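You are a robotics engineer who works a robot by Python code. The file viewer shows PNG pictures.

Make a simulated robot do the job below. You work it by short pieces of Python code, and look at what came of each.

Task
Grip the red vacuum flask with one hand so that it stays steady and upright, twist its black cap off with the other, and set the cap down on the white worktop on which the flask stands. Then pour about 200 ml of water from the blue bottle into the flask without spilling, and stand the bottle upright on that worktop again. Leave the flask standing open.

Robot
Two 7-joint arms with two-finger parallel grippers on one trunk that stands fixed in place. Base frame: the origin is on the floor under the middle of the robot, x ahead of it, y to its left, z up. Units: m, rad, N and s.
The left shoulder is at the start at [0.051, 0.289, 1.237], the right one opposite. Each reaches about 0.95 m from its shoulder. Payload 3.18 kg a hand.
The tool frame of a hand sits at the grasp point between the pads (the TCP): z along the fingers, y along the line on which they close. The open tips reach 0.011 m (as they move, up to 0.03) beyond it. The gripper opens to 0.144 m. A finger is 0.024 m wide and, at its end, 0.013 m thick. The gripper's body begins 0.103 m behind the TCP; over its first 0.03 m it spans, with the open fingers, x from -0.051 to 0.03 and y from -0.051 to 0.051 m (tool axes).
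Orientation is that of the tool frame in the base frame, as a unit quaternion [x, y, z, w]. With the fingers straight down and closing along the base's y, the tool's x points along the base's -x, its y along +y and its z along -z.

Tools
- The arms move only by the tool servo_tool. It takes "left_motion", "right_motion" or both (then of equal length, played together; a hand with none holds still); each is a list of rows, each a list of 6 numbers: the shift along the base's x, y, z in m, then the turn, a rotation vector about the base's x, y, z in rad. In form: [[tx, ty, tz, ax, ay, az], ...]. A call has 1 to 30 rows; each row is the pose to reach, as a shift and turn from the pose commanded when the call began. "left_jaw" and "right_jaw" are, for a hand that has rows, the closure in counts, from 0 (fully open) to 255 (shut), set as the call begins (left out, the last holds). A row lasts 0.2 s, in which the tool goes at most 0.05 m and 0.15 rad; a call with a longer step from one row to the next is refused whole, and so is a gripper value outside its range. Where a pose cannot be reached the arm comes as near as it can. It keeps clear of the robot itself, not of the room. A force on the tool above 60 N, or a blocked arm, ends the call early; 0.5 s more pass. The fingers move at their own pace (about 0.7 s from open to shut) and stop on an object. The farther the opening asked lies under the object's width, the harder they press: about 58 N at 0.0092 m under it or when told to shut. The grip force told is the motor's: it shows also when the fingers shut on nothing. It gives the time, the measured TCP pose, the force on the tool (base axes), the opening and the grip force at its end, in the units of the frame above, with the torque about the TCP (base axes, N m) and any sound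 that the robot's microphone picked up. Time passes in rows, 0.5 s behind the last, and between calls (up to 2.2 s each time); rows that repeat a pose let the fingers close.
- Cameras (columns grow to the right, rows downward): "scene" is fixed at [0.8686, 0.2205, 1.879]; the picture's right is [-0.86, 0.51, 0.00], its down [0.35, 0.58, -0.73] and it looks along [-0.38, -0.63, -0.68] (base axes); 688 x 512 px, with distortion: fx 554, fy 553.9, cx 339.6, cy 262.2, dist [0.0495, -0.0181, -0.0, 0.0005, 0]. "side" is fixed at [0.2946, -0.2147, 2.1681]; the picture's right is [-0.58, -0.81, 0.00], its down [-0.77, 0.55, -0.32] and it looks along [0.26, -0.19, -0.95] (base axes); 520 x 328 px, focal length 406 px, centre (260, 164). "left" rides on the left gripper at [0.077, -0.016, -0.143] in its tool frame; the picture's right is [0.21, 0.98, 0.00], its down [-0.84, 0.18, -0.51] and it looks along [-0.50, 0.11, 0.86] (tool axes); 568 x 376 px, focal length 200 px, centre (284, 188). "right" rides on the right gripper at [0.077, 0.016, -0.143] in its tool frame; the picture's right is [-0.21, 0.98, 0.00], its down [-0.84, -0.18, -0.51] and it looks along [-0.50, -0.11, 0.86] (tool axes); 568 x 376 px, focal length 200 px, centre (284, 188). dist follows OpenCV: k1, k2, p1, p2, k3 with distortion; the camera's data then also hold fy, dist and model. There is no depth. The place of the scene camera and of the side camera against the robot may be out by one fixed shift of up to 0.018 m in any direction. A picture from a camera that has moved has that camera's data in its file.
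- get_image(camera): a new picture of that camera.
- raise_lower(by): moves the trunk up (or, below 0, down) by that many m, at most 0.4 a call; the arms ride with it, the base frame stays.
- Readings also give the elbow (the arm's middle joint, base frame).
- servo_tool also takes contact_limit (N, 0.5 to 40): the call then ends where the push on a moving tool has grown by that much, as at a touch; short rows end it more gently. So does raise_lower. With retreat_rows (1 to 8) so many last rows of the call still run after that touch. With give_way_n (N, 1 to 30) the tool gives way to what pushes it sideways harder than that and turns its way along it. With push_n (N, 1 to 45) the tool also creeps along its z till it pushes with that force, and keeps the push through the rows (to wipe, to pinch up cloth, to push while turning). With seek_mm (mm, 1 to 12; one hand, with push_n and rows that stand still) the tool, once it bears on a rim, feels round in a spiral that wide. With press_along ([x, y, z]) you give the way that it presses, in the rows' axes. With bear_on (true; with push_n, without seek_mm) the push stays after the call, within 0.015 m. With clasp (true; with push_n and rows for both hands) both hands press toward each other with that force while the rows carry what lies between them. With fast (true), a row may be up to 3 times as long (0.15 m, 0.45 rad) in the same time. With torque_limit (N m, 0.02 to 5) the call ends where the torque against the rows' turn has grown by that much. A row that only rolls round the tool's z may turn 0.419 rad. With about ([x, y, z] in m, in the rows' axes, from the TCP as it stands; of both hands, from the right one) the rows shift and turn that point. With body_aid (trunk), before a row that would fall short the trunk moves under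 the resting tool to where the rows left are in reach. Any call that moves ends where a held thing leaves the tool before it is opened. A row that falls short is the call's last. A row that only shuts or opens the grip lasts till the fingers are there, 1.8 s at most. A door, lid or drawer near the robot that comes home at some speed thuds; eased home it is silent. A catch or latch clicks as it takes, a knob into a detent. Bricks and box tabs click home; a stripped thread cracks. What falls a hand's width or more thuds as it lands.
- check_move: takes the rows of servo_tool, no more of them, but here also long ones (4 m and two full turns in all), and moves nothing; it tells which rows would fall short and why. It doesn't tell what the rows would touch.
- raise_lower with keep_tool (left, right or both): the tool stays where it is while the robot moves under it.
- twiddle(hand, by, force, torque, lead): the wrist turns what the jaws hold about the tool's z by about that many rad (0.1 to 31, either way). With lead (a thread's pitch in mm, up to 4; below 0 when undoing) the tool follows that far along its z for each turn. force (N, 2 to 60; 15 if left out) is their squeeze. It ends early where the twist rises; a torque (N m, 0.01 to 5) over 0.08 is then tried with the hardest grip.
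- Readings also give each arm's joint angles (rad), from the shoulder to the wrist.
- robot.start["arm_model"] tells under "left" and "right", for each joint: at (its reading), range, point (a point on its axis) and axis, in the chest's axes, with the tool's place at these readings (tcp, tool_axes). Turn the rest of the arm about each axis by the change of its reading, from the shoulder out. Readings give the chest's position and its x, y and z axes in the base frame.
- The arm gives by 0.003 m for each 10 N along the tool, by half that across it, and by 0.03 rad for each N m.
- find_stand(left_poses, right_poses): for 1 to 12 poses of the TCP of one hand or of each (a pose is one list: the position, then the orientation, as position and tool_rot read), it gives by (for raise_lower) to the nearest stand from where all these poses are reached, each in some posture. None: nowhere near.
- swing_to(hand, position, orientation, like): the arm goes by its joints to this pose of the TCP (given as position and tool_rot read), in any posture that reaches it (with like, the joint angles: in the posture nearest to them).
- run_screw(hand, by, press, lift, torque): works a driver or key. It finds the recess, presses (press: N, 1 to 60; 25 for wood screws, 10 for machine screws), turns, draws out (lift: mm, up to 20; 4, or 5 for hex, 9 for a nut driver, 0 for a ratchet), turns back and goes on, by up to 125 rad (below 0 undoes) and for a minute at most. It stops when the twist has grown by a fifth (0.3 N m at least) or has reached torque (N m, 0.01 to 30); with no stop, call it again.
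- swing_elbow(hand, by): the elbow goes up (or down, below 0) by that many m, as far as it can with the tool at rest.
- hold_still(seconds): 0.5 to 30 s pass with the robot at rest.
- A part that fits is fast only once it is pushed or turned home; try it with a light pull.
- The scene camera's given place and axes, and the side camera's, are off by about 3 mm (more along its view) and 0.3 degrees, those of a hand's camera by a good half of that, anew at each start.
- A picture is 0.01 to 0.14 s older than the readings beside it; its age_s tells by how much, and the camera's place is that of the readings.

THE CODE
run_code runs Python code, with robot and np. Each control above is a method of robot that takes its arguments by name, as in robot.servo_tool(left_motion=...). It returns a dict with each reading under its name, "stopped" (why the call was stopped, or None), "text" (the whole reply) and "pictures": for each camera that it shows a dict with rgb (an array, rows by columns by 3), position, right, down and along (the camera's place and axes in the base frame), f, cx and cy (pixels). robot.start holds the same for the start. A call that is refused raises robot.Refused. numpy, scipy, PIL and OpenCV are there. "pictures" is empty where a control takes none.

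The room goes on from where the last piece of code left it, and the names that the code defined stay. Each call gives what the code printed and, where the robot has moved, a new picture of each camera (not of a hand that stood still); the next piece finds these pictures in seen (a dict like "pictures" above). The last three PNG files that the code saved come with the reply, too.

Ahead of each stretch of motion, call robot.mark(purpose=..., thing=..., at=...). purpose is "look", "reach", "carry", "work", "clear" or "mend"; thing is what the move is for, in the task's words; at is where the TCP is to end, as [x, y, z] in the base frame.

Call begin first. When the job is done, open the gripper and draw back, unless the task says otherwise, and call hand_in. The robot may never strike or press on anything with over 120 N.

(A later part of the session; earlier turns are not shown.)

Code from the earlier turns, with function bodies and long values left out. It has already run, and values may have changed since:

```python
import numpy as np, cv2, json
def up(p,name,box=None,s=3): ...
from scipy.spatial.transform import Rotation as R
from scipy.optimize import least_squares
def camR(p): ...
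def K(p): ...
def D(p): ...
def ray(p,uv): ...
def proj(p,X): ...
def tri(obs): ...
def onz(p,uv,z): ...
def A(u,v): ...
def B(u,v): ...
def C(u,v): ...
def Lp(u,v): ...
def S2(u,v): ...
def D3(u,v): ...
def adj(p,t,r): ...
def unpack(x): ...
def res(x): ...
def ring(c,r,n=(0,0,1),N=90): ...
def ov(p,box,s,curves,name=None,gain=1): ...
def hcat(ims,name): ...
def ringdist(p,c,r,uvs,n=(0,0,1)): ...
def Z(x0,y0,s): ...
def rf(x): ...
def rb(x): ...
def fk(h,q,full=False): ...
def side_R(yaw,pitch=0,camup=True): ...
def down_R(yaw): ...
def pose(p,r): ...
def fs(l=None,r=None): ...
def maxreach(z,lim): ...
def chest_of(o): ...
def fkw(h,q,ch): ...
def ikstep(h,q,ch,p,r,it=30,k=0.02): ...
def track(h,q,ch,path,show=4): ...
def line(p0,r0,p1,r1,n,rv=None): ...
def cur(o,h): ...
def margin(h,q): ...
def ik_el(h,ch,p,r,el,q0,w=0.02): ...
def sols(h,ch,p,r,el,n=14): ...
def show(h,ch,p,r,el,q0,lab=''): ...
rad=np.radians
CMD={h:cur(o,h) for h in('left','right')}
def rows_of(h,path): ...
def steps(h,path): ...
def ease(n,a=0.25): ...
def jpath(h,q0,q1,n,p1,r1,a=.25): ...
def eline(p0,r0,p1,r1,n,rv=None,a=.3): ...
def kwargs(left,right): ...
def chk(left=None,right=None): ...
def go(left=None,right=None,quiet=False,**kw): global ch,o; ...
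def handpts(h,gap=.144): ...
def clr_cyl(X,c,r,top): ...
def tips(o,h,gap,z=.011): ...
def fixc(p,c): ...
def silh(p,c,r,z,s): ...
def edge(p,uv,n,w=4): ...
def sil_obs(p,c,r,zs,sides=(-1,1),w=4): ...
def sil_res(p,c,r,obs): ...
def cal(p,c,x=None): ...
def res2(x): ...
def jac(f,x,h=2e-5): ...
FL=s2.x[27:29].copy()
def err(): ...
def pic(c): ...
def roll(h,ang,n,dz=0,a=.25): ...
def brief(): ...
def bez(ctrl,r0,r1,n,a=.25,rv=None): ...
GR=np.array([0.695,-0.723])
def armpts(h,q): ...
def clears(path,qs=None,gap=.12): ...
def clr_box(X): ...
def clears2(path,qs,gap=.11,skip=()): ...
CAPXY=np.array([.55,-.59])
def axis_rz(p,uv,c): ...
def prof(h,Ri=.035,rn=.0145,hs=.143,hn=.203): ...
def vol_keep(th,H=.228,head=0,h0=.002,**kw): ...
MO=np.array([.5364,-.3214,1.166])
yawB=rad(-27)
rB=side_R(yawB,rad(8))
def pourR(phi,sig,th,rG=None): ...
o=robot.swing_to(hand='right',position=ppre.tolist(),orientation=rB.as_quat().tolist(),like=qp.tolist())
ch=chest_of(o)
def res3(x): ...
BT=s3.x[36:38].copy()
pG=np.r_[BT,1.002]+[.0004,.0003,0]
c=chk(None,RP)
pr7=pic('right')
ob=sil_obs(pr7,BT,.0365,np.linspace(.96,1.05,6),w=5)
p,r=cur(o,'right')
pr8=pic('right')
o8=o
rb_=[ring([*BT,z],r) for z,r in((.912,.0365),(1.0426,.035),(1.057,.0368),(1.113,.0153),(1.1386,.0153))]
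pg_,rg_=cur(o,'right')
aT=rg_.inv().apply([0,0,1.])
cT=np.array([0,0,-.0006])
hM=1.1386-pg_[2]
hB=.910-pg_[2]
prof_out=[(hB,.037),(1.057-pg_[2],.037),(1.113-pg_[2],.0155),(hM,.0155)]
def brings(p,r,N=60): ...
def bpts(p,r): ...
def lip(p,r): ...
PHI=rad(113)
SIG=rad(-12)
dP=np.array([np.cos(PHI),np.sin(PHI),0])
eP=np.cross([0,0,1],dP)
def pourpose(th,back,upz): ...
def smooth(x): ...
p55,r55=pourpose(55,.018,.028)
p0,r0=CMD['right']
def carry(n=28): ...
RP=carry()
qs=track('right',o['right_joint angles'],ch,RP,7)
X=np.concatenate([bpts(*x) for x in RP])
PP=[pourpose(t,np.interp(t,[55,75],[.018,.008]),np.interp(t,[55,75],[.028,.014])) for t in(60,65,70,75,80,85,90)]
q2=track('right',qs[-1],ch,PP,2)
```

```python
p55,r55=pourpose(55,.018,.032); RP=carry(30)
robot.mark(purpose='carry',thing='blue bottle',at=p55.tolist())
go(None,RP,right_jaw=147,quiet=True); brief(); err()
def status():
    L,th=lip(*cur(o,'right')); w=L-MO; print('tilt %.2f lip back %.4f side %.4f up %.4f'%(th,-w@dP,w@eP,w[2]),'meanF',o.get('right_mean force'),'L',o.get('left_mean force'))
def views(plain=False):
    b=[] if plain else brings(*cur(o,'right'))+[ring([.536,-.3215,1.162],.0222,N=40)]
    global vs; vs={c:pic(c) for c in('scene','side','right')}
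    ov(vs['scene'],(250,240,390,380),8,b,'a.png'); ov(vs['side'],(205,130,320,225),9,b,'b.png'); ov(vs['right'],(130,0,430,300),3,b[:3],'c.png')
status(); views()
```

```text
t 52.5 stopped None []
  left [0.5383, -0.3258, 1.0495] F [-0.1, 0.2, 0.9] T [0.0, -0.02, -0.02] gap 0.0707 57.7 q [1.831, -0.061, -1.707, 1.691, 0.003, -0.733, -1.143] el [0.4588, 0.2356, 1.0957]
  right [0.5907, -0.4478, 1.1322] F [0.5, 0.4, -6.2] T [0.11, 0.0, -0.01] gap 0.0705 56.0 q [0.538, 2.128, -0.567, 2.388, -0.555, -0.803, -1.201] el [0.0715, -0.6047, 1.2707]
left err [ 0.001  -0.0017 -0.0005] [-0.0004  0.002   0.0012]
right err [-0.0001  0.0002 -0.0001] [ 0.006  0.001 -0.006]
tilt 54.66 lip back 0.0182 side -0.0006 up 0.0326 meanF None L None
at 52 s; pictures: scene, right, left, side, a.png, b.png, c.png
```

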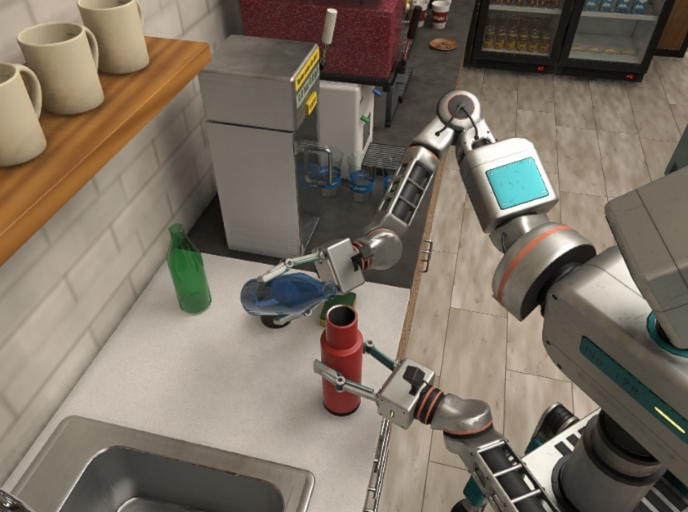

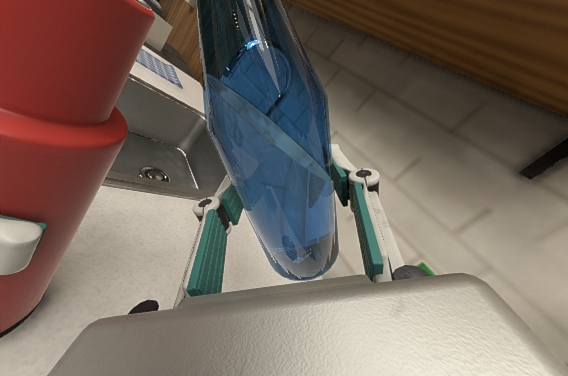

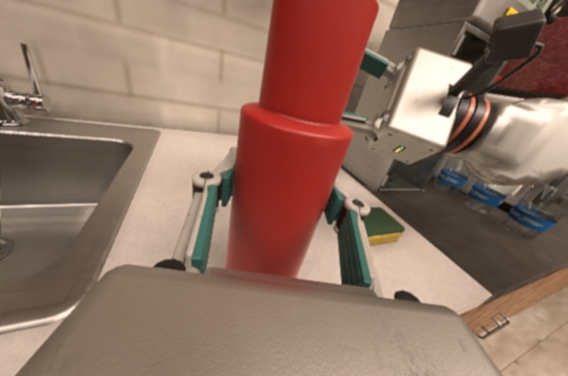

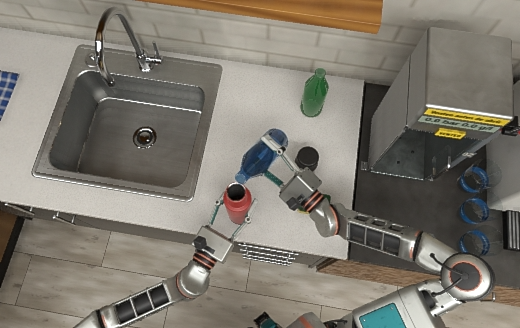

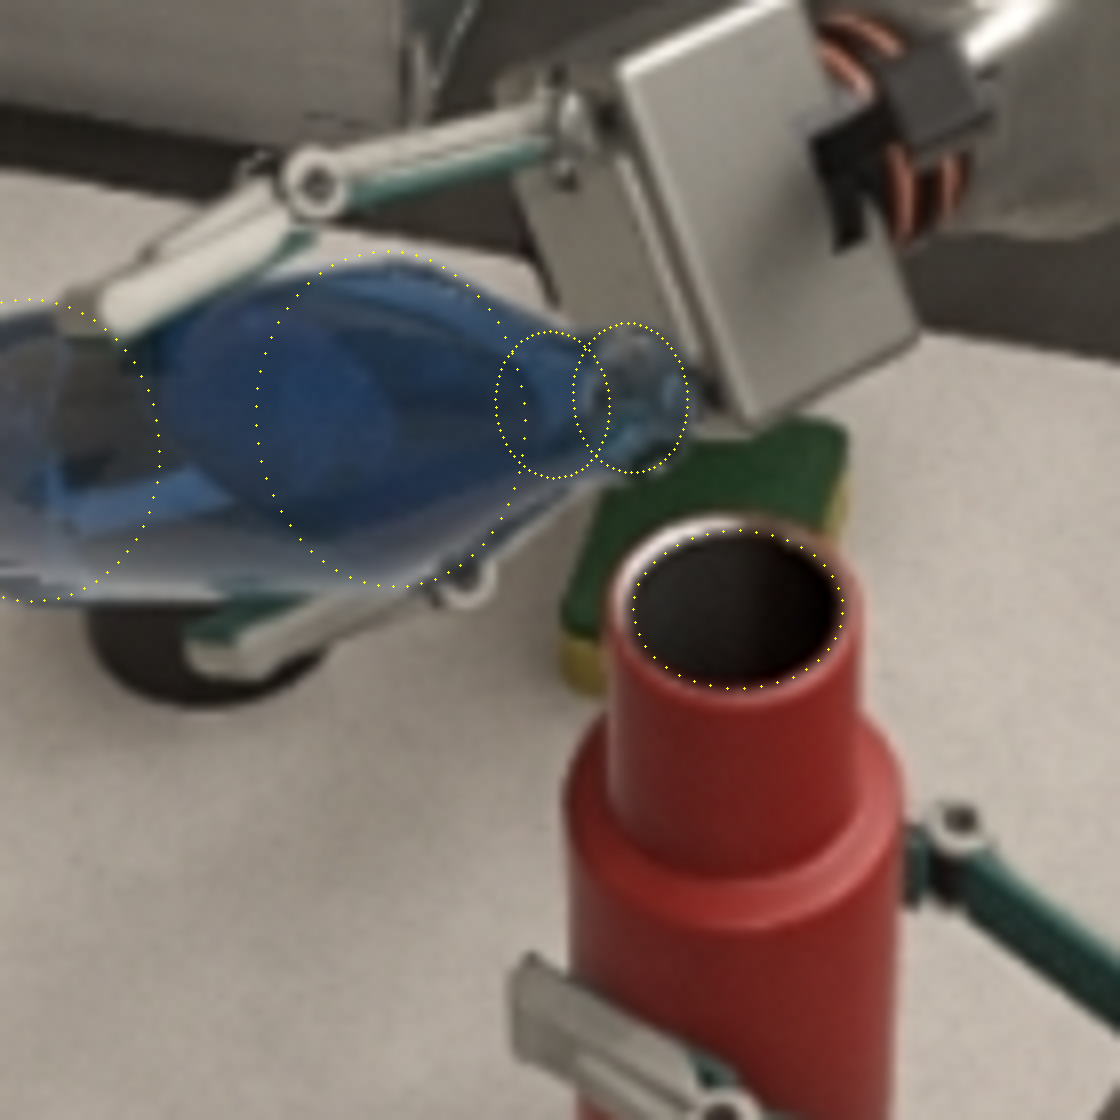

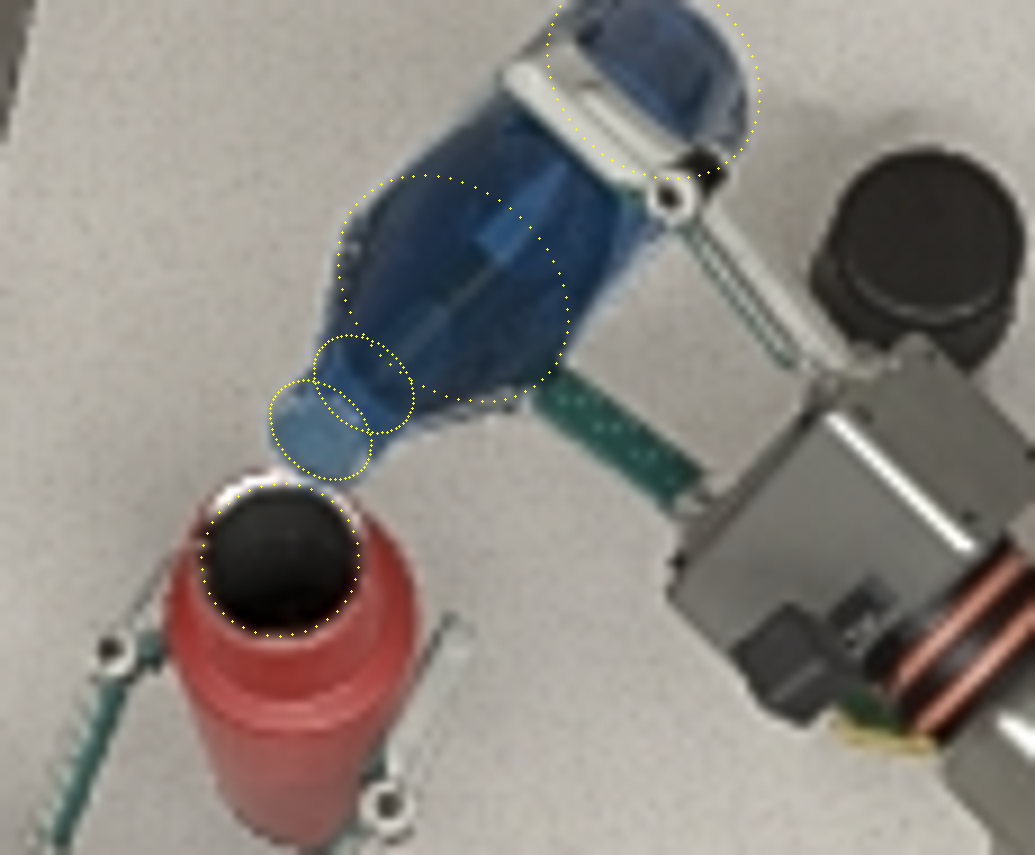

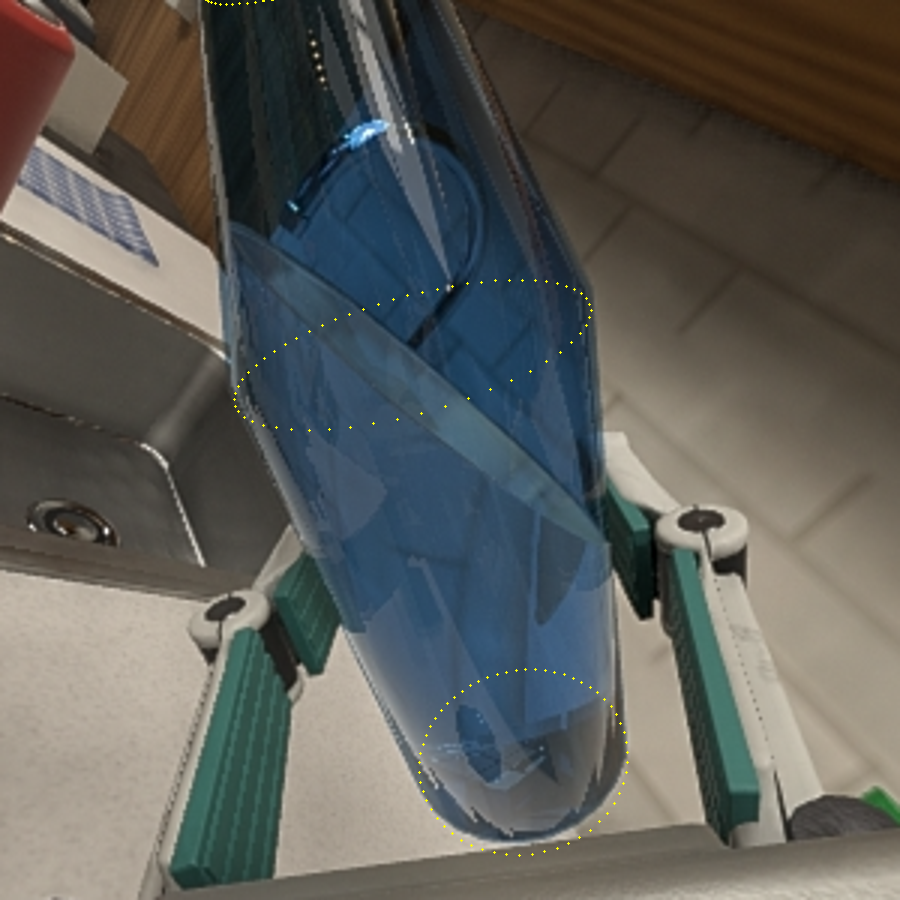

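```python
RI,RN=.0355,.0143; hS=1.057-pg_[2]; hN=1.113-pg_[2]; h0=.912-pg_[2]
def rin(h): return np.interp(h,[h0,hS,hN,1],[RI,RI,RN,RN])
def vol_at(p,r,zw):
    a_=r.apply(aT); c_=p+r.apply(cT); s=np.sqrt(max(1-a_[2]**2,1e-10))
    h=np.linspace(h0,hM,3000); rr_=rin(h); t=np.clip((c_[2]+h*a_[2]-zw)/s/rr_,-1,1)
    return (rr_*rr_*(np.arccos(t)-t*np.sqrt(1-t*t))).sum()*(h[1]-h[0])*1e6
from scipy.optimize import brentq
def level(p,r,V_): return brentq(lambda z:vol_at(p,r,z)-V_,p[2]-.2,p[2]+.2)
def waterline(p,r,zw,n=70):
    a_=r.apply(aT); c_=p+r.apply(cT); dn=np.array([0,0,-1.])+a_*a_[2]; s=np.linalg.norm(dn); dn/=s; e=np.cross(a_,dn); out=[]
    for h in np.linspace(h0,hM,n):
        u=(c_[2]+h*a_[2]-zw)/s; w=rin(h)**2-u*u
        if w>0: out+=[c_+h*a_+u*dn+k*np.sqrt(w)*e for k in(-1,1)]
    return np.array(out)
V0=np.pi*RI**2*(1.0426-.912)*1e6; print('V0',V0)
print([(t,round(V0-vol_at(*pourpose(t,0,0),MO[2]))) for t in range(72,90)])
pc=cur(o,'right'); im55=ov(vs['right'],(180,0,380,290),4,[waterline(*pc,level(*pc,V0),200)])
RP=[pourpose(55+18*s,.018-.009*s,.032-.018*s) for s in ease(13,.45)]
robot.mark(purpose='work',thing='water from the blue bottle',at=pourpose(85,.009,.012)[0].tolist())
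go(None,RP+[RP[-1]]*12,quiet=True); brief(); status(); W0=o['right_mean force'][2]; print(o['text'].split('\n')[-8:])
views(); pc=cur(o,'right')
hcat([im55,ov(vs['right'],(180,0,380,290),4,[waterline(*pc,level(*pc,V0))])],'c.png')
```

```text
V0 517.0704937042614
[(72, -92), (73, -80), (74, -67), (75, -52), (76, -35), (77, -15), (78, 9), (79, 35), (80, 62), (81, 91), (82, 121), (83, 151), (84, 181), (85, 212), (86, 242), (87, 272), (88, 302), (89, 330)]
t 57.5 stopped None []
  left [0.5382, -0.3258, 1.0495] F [-0.1, 0.5, 2.4] T [0.02, 0.0, -0.02] gap 0.0707 57.9 q [1.831, -0.061, -1.707, 1.693, 0.005, -0.733, -1.143] el [0.4588, 0.2356, 1.0957]
  right [0.592, -0.4517, 1.1538] F [1.0, -0.6, -5.9] T [0.02, 0.04, -0.01] gap 0.0705 56.4 q [0.515, 2.162, -0.567, 2.344, -0.7, -0.857, -1.319] el [0.074, -0.6003, 1.2824]
tilt 72.82 lip back 0.0075 side 0.0002 up 0.0137 meanF [-0.02, 0.11, -6.47] L [0.26, -0.03, 1.74]
['right_finger_gap: 0.0705', 'right_grip_force: 56.4', 'right_joint angles: [0.515, 2.162, -0.567, 2.344, -0.7, -0.857, -1.319]', 'right_elbow: [0.074, -0.6003, 1.2824]', "right joints allow a turn about the tool's z of: [6.283, -2.094]", 'trunk travel left (down, up): [-0.176, 0.193]', 'chest position: [0.079, -0.0008, 1.0972]', 'chest axes: [[0.9719, 0.0001, -0.2356], [0.0, 1.0, 0.0003], [0.2356, -0.0002, 0.9719]]']
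at 58 s; pictures: scene, right, left, side, a.png, b.png, c.png
```

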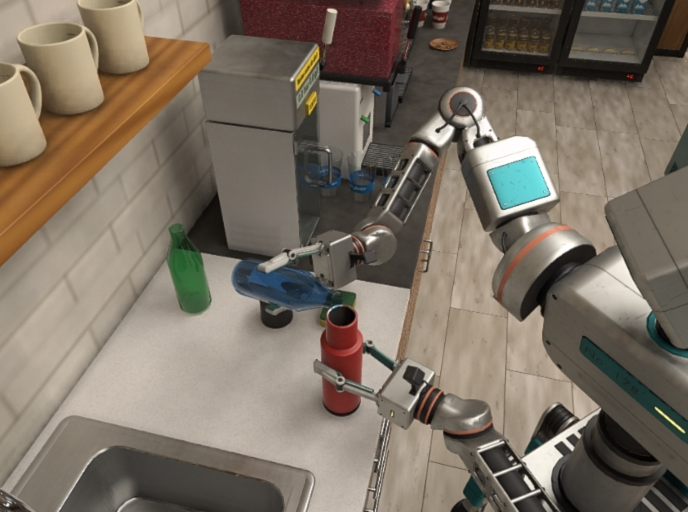

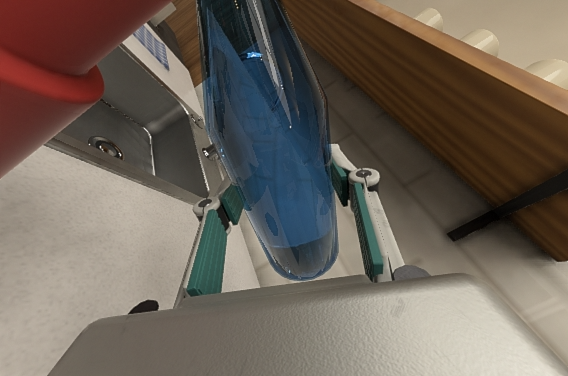

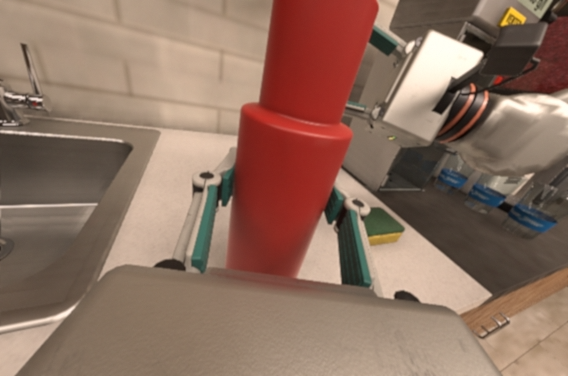

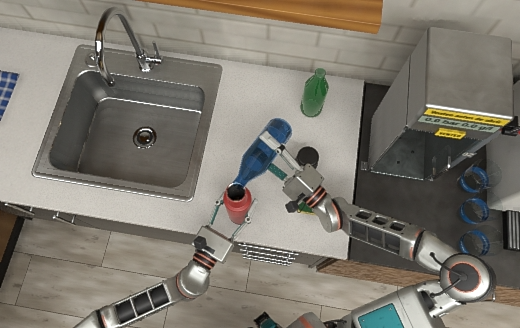

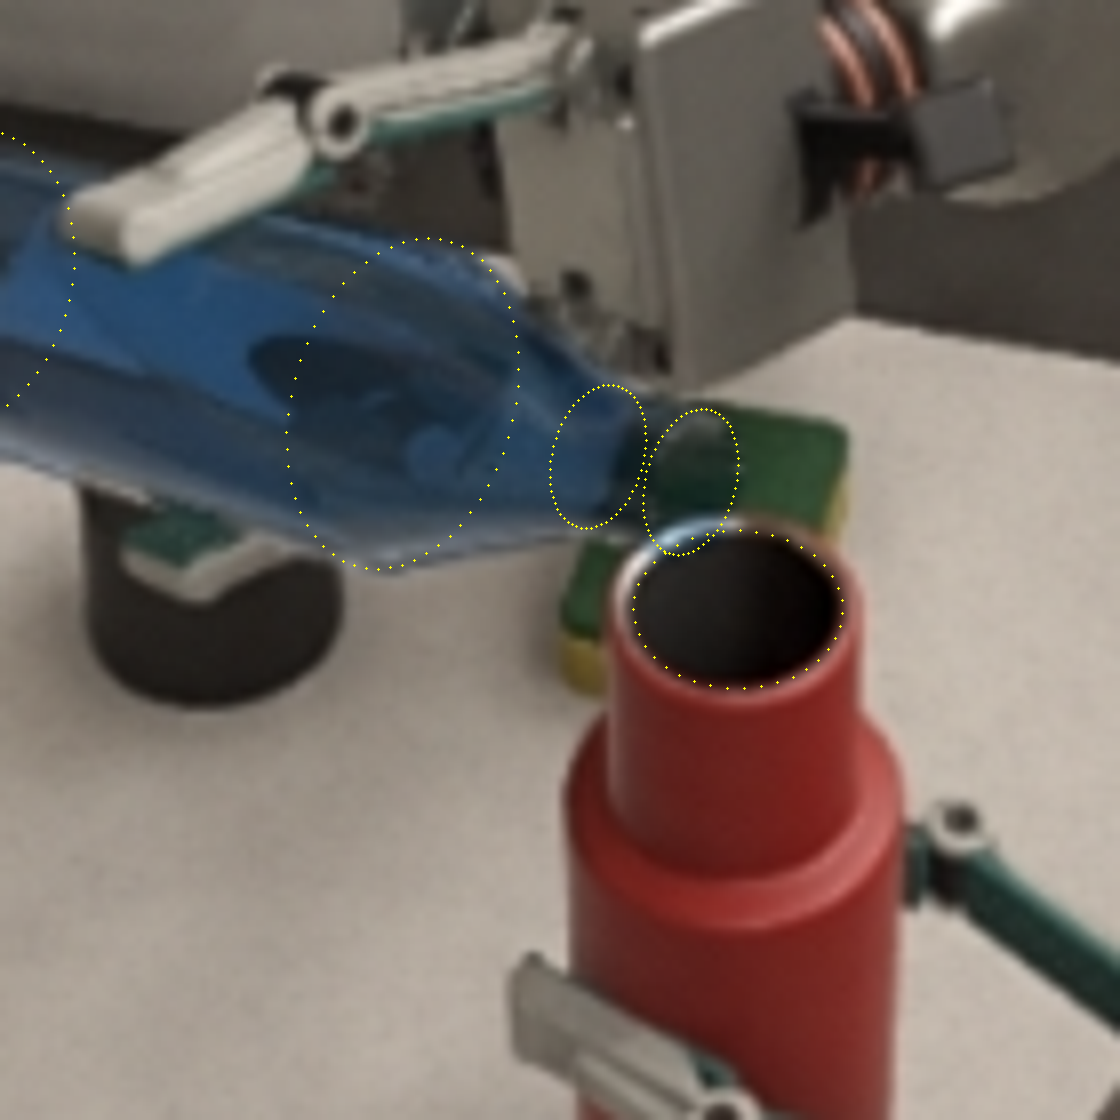

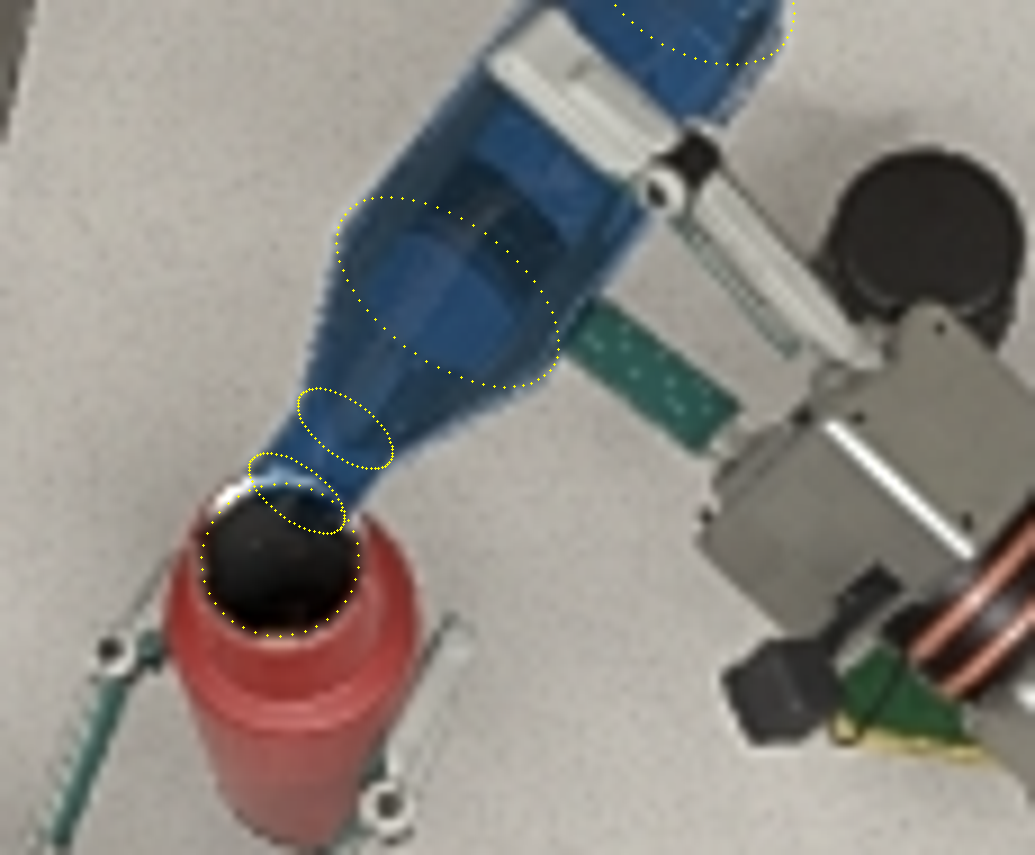

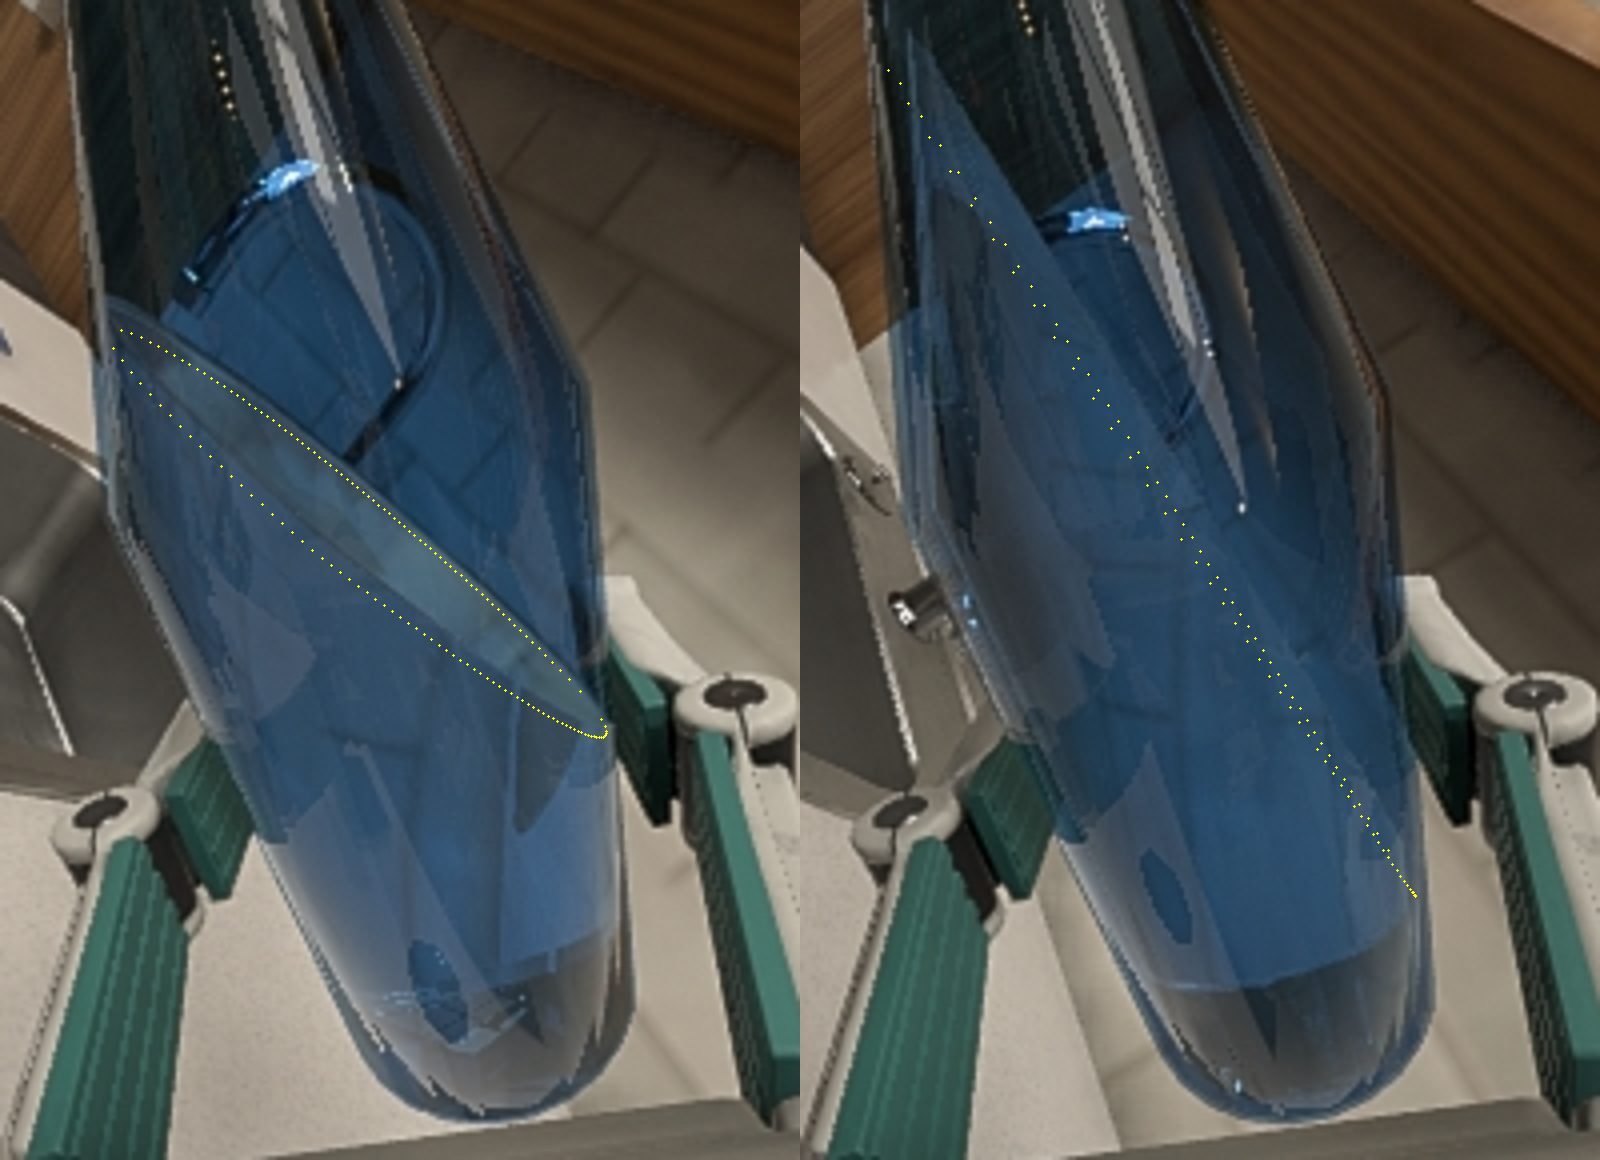

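```python
v73=dict(vs); pc73=pc
ths=np.r_[np.linspace(73,75.5,7)[1:],np.linspace(75.5,80,25)[1:]]
RP=[pourpose(t,.009,np.interp(t,[73,80],[.014,.0115])) for t in ths]
go(None,RP,quiet=True); brief(); status()
pics={c:cal(p,c) for c,p in o['pictures'].items()}; print(pics.keys())
if not pics: pics={c:pic(c) for c in('scene','side','right')}
pc=cur(o,'right')
hcat([ov(pics['scene'],(300,275,375,365),10,[]),ov(pics['side'],(212,160,267,225),14,[])],'a.png')
ov(pics['right'],(150,0,380,290),4,[waterline(*pc,lip(*pc)[0][2])],'b.png',gain=1.4);
```

```text
t 64.1 stopped None []
  left [0.5382, -0.3258, 1.0495] F [0.8, -1.7, 1.2] T [-0.06, -0.07, -0.05] gap 0.0707 57.7 q [1.831, -0.061, -1.707, 1.691, 0.003, -0.733, -1.143] el [0.4588, 0.2356, 1.0957]
  right [0.5935, -0.4561, 1.167] F [0.2, -0.1, -7.1] T [0.05, -0.01, 0.0] gap 0.0705 55.8 q [0.517, 2.187, -0.565, 2.318, -0.764, -0.857, -1.351] el [0.0715, -0.595, 1.2901]
tilt 79.88 lip back 0.0100 side 0.0004 up 0.0102 meanF None L None
dict_keys([])
at 65 s; pictures: scene, right, side, a.png, b.png
```

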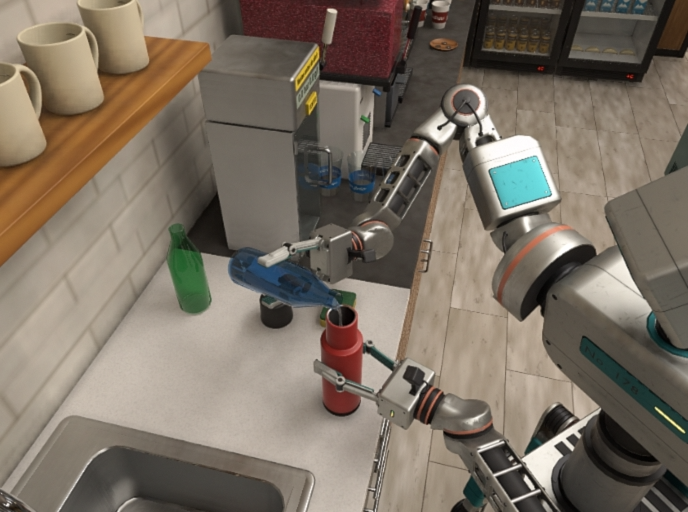

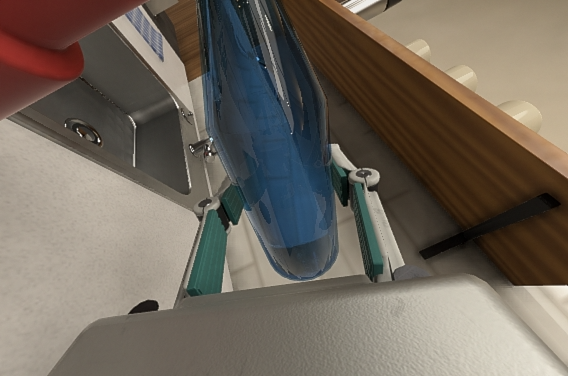

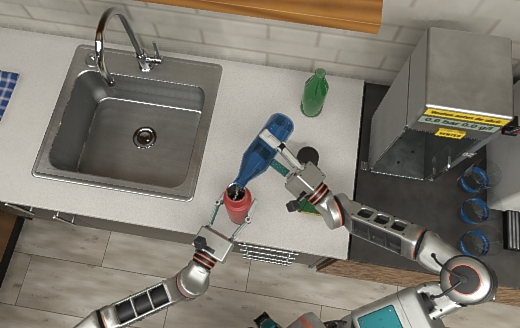

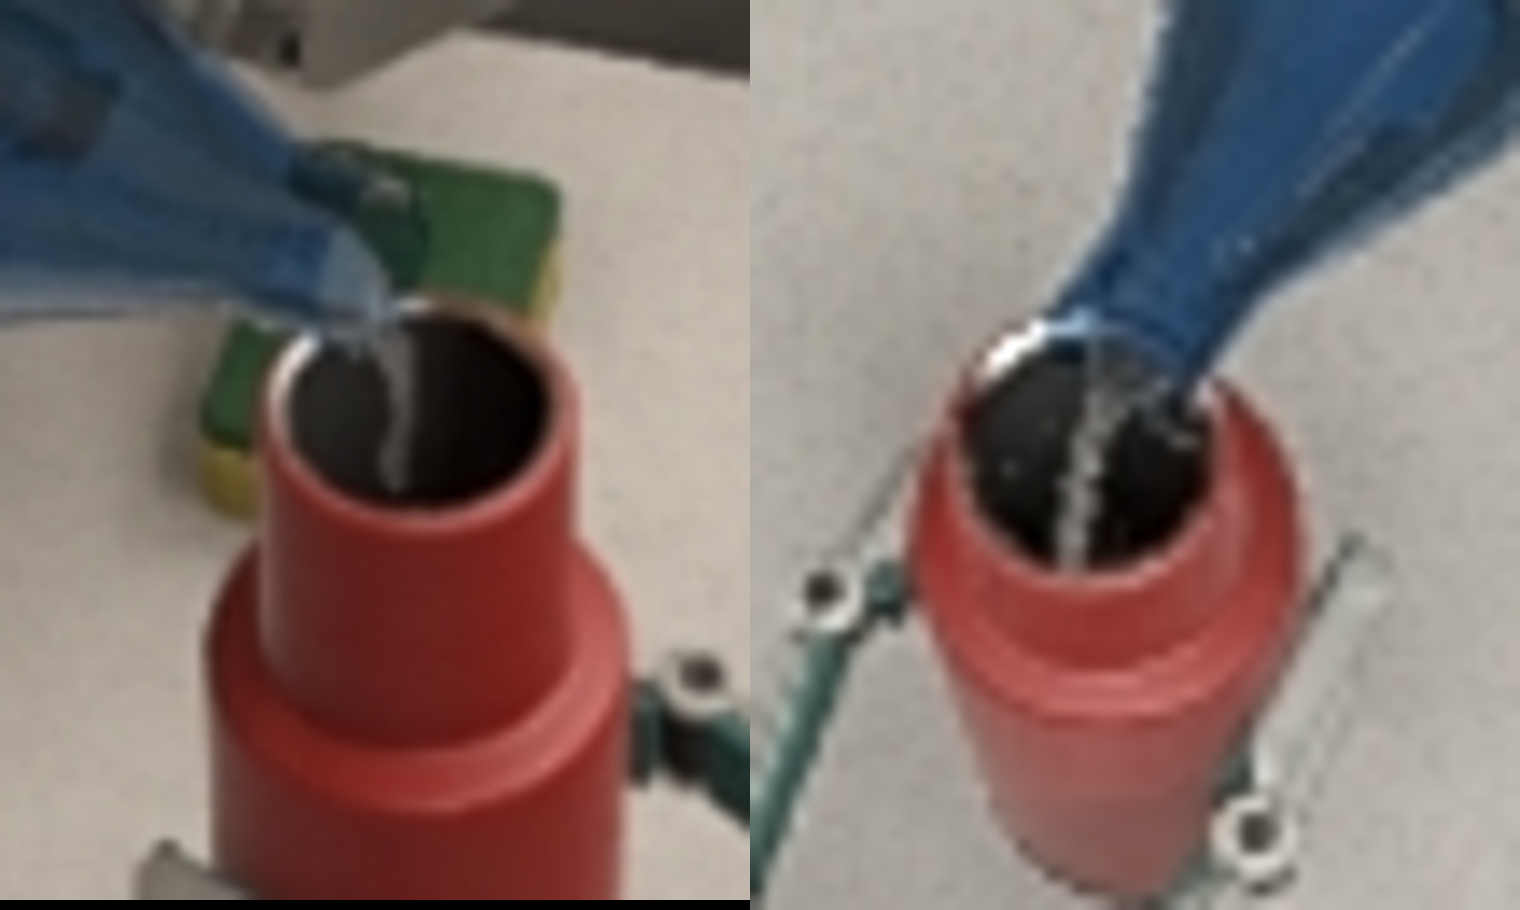

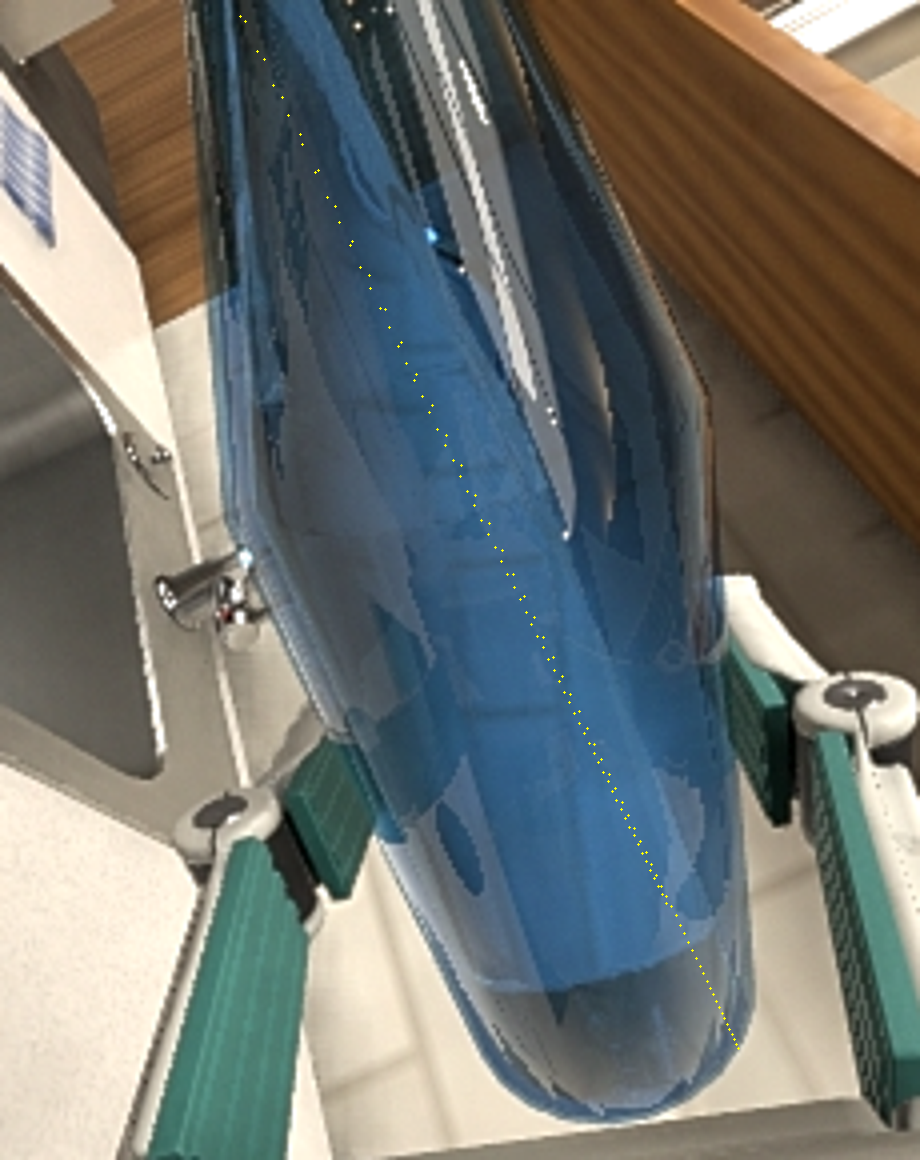

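```python
v80=dict(pics); pc80=pc
k1=Z(180,0,4); k2=Z(180-200,0,4); k3=Z(150,0,4)
p8=cur(o8,'right')
wat=[k1(153,590),k1(175,628),k1(260,644),k1(400,628),k1(510,585),k1(575,525),k1(585,487),k1(555,452),k1(470,441),k1(350,460),k1(240,507),k1(178,552)]
sil8=[(-1,1.05,k1(128,565)),(-1,1.02,k1(195,710)),(-1,.96,k1(300,925)),(-1,.93,k1(345,1020)),(1,1.05,k1(596,440)),(1,1.03,k1(604,560)),(1,.96,k1(626,860)),(1,.93,k1(633,960))]
ob=sil_obs(pr8,BT+[-.0005,-.001],.037,[.925,.94,.96,1.02,1.04,1.05],w=2.5)
def f8(x): return np.r_[ringdist(pr8,[x[0],x[1],x[2]],x[3],wat),sil_res(pr8,x[:2],.0368,ob)]
s8=least_squares(f8,[*BT,1.0426,.035],jac=lambda x:jac(f8,x),loss='soft_l1'); print(s8.x,s8.x[:2]-BT,s8.fun.round(1))
offT=rg_.inv().apply(np.r_[s8.x[:2],pg_[2]]-pg_)-cT; print('camera-apparent offset',offT)
def cpose(pc): return pc[0]+pc[1].apply(offT),pc[1]
def topedge_level(p,pc,uvs):
    # level at which the upper outline of the surface passes through each pixel
    pp,rr_=cpose(pc); a_=rr_.apply(aT); c_=pp+rr_.apply(cT); out=[]
    for uv in uvs:
        o_,d=ray(p,uv); X=o_+np.linspace(.05,.3,2500)[:,None]*d; h=(X-c_)@a_
        ins=(np.linalg.norm(X-c_-h[:,None]*a_,axis=1)<rin(h))&(h>h0)&(h<hM)
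        z=X[ins,2].min(); out.append((round(float(z-lip(pp,rr_)[0][2]),4),round(vol_at(pp,rr_,z))))
    return out
print('73',topedge_level(v73['right'],pc73,[k2(935,62),k2(980,138),k2(1040,235),k2(1170,440),k2(1370,782)]))
print('80',topedge_level(v80['right'],pc80,[k3(305,10),k3(360,118),k3(420,240),k3(495,378),k3(660,765)]))
hcat([ov(v73['right'],(190,0,350,280),4,[],gain=1.8),ov(v80['right'],(190,0,350,280),4,[],gain=1.8),ov(seen['right'],(190,0,350,280),4,[],gain=1.8)],'a.png')
```

```text
[ 0.8697 -0.6418  1.0432  0.0352] [-0.002  -0.0004] [ 0.3 -0.2 -1.1  0.   0.7 -0.1  0.1  0.9  0.2 -0.1 -1.  -0.7 -0.2 -0.3 -0.2 -0.2  0.1 -0.  -0.1  0.3 -1.4  0.4  0.5 -2.1]
camera-apparent offset [-0.0003  0.0007 -0.0015]
73 [(-0.0056, 555), (-0.0058, 553), (-0.0058, 554), (-0.0053, 557), (-0.006, 552)]
80 [(0.0052, 523), (0.0057, 528), (0.006, 532), (0.0072, 547), (0.0073, 548)]
at 65 s; pictures: a.png
```

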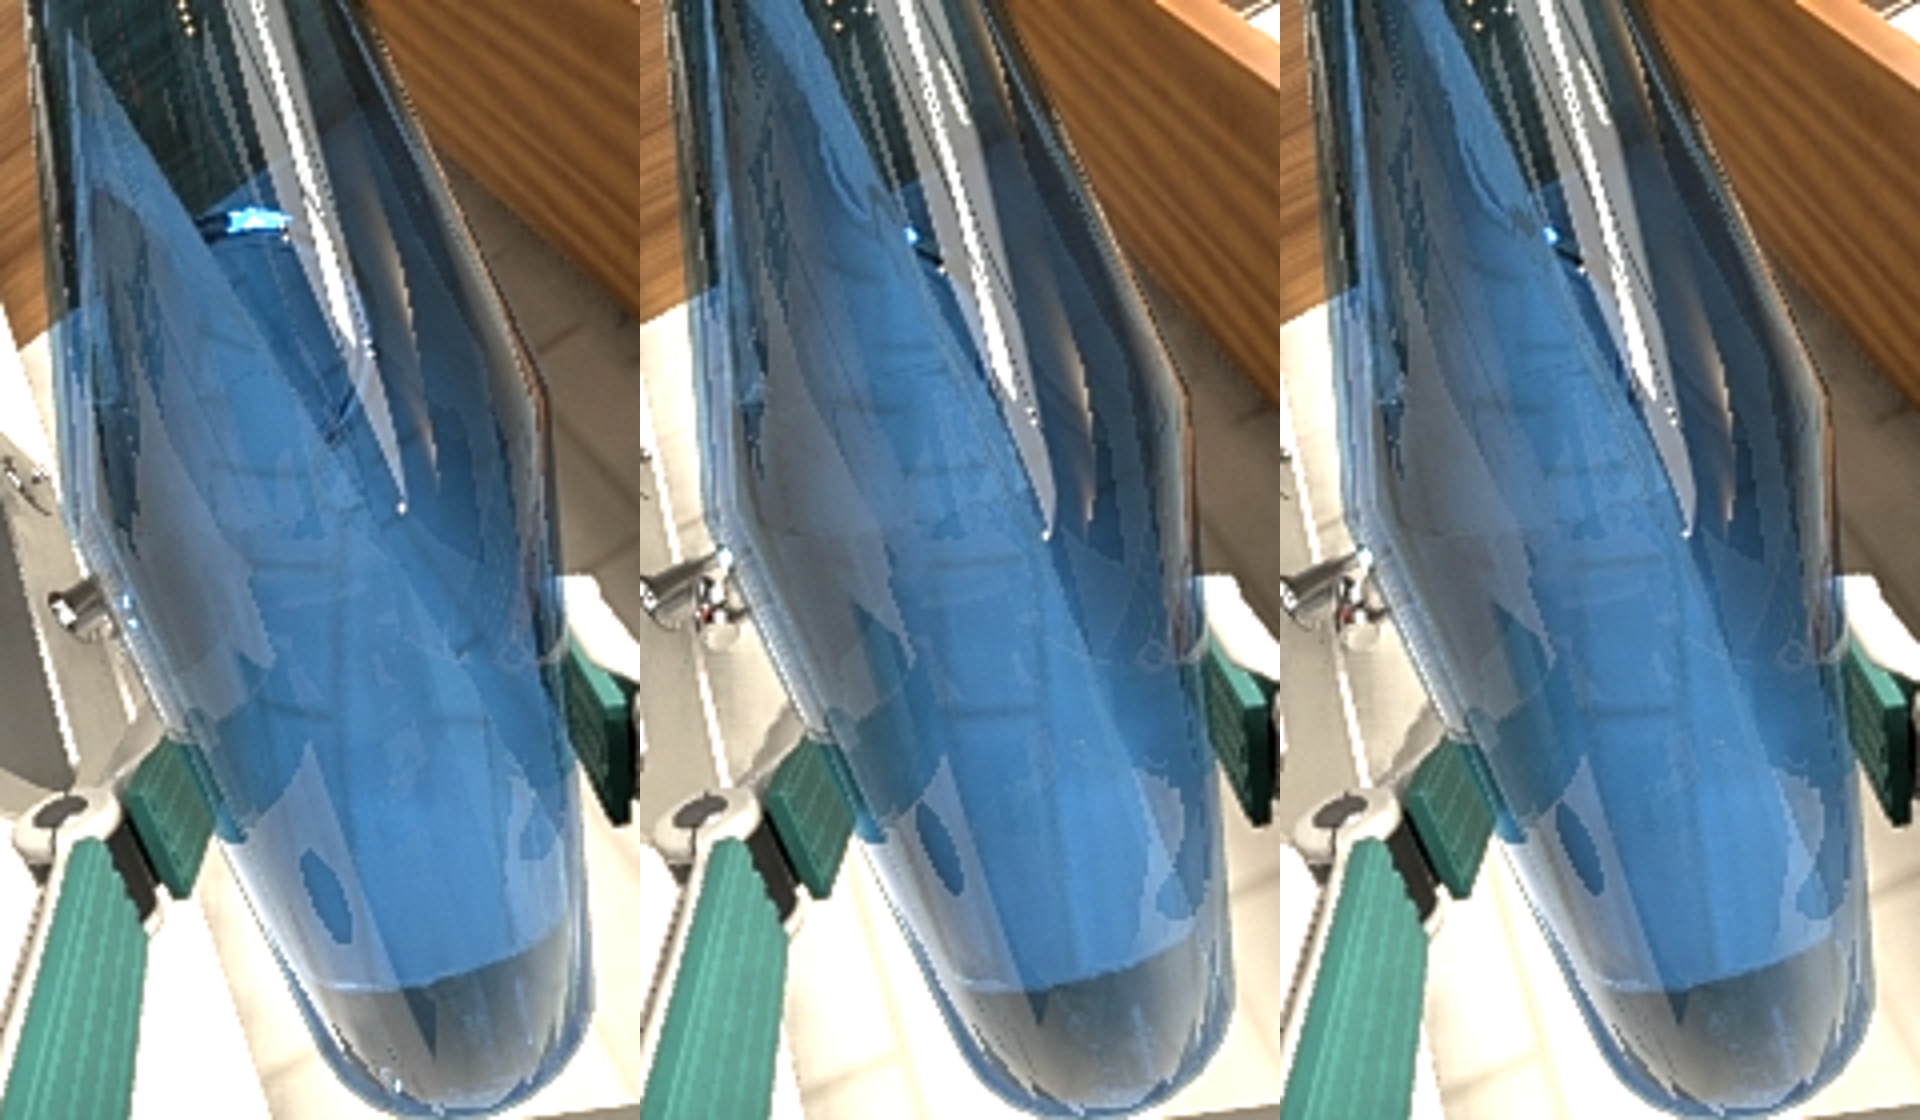

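```python
RP=[pourpose(t,.0085,.0115) for t in np.linspace(80,84,31)[1:]]
go(None,RP,quiet=True); status(); print(o['t'])
va={c:pic(c) for c in('right','scene')}; pca=cur(o,'right')
o=robot.hold_still(seconds=2.0); status(); print(o['t'])
g=robot.get_image(camera='right'); print(g['text']); vb=cal(g['pictures']['right'],'right'); pcb=cur(o,'right')
ov(va['scene'],(300,275,375,365),10,[],'a.png')
hcat([ov(va['right'],(190,0,350,280),4,[],gain=1.8),ov(vb,(190,0,350,280),4,[],gain=1.8)],'b.png')
```

```text
tilt 83.70 lip back 0.0100 side 0.0001 up 0.0115 meanF None L None
73.7
tilt 83.78 lip back 0.0100 side 0.0000 up 0.0113 meanF [0.08, -0.06, -5.06] L [0.3, -0.18, 1.34]
76.3
taken
at 77 s; pictures: scene, right, side, a.png, b.png
```

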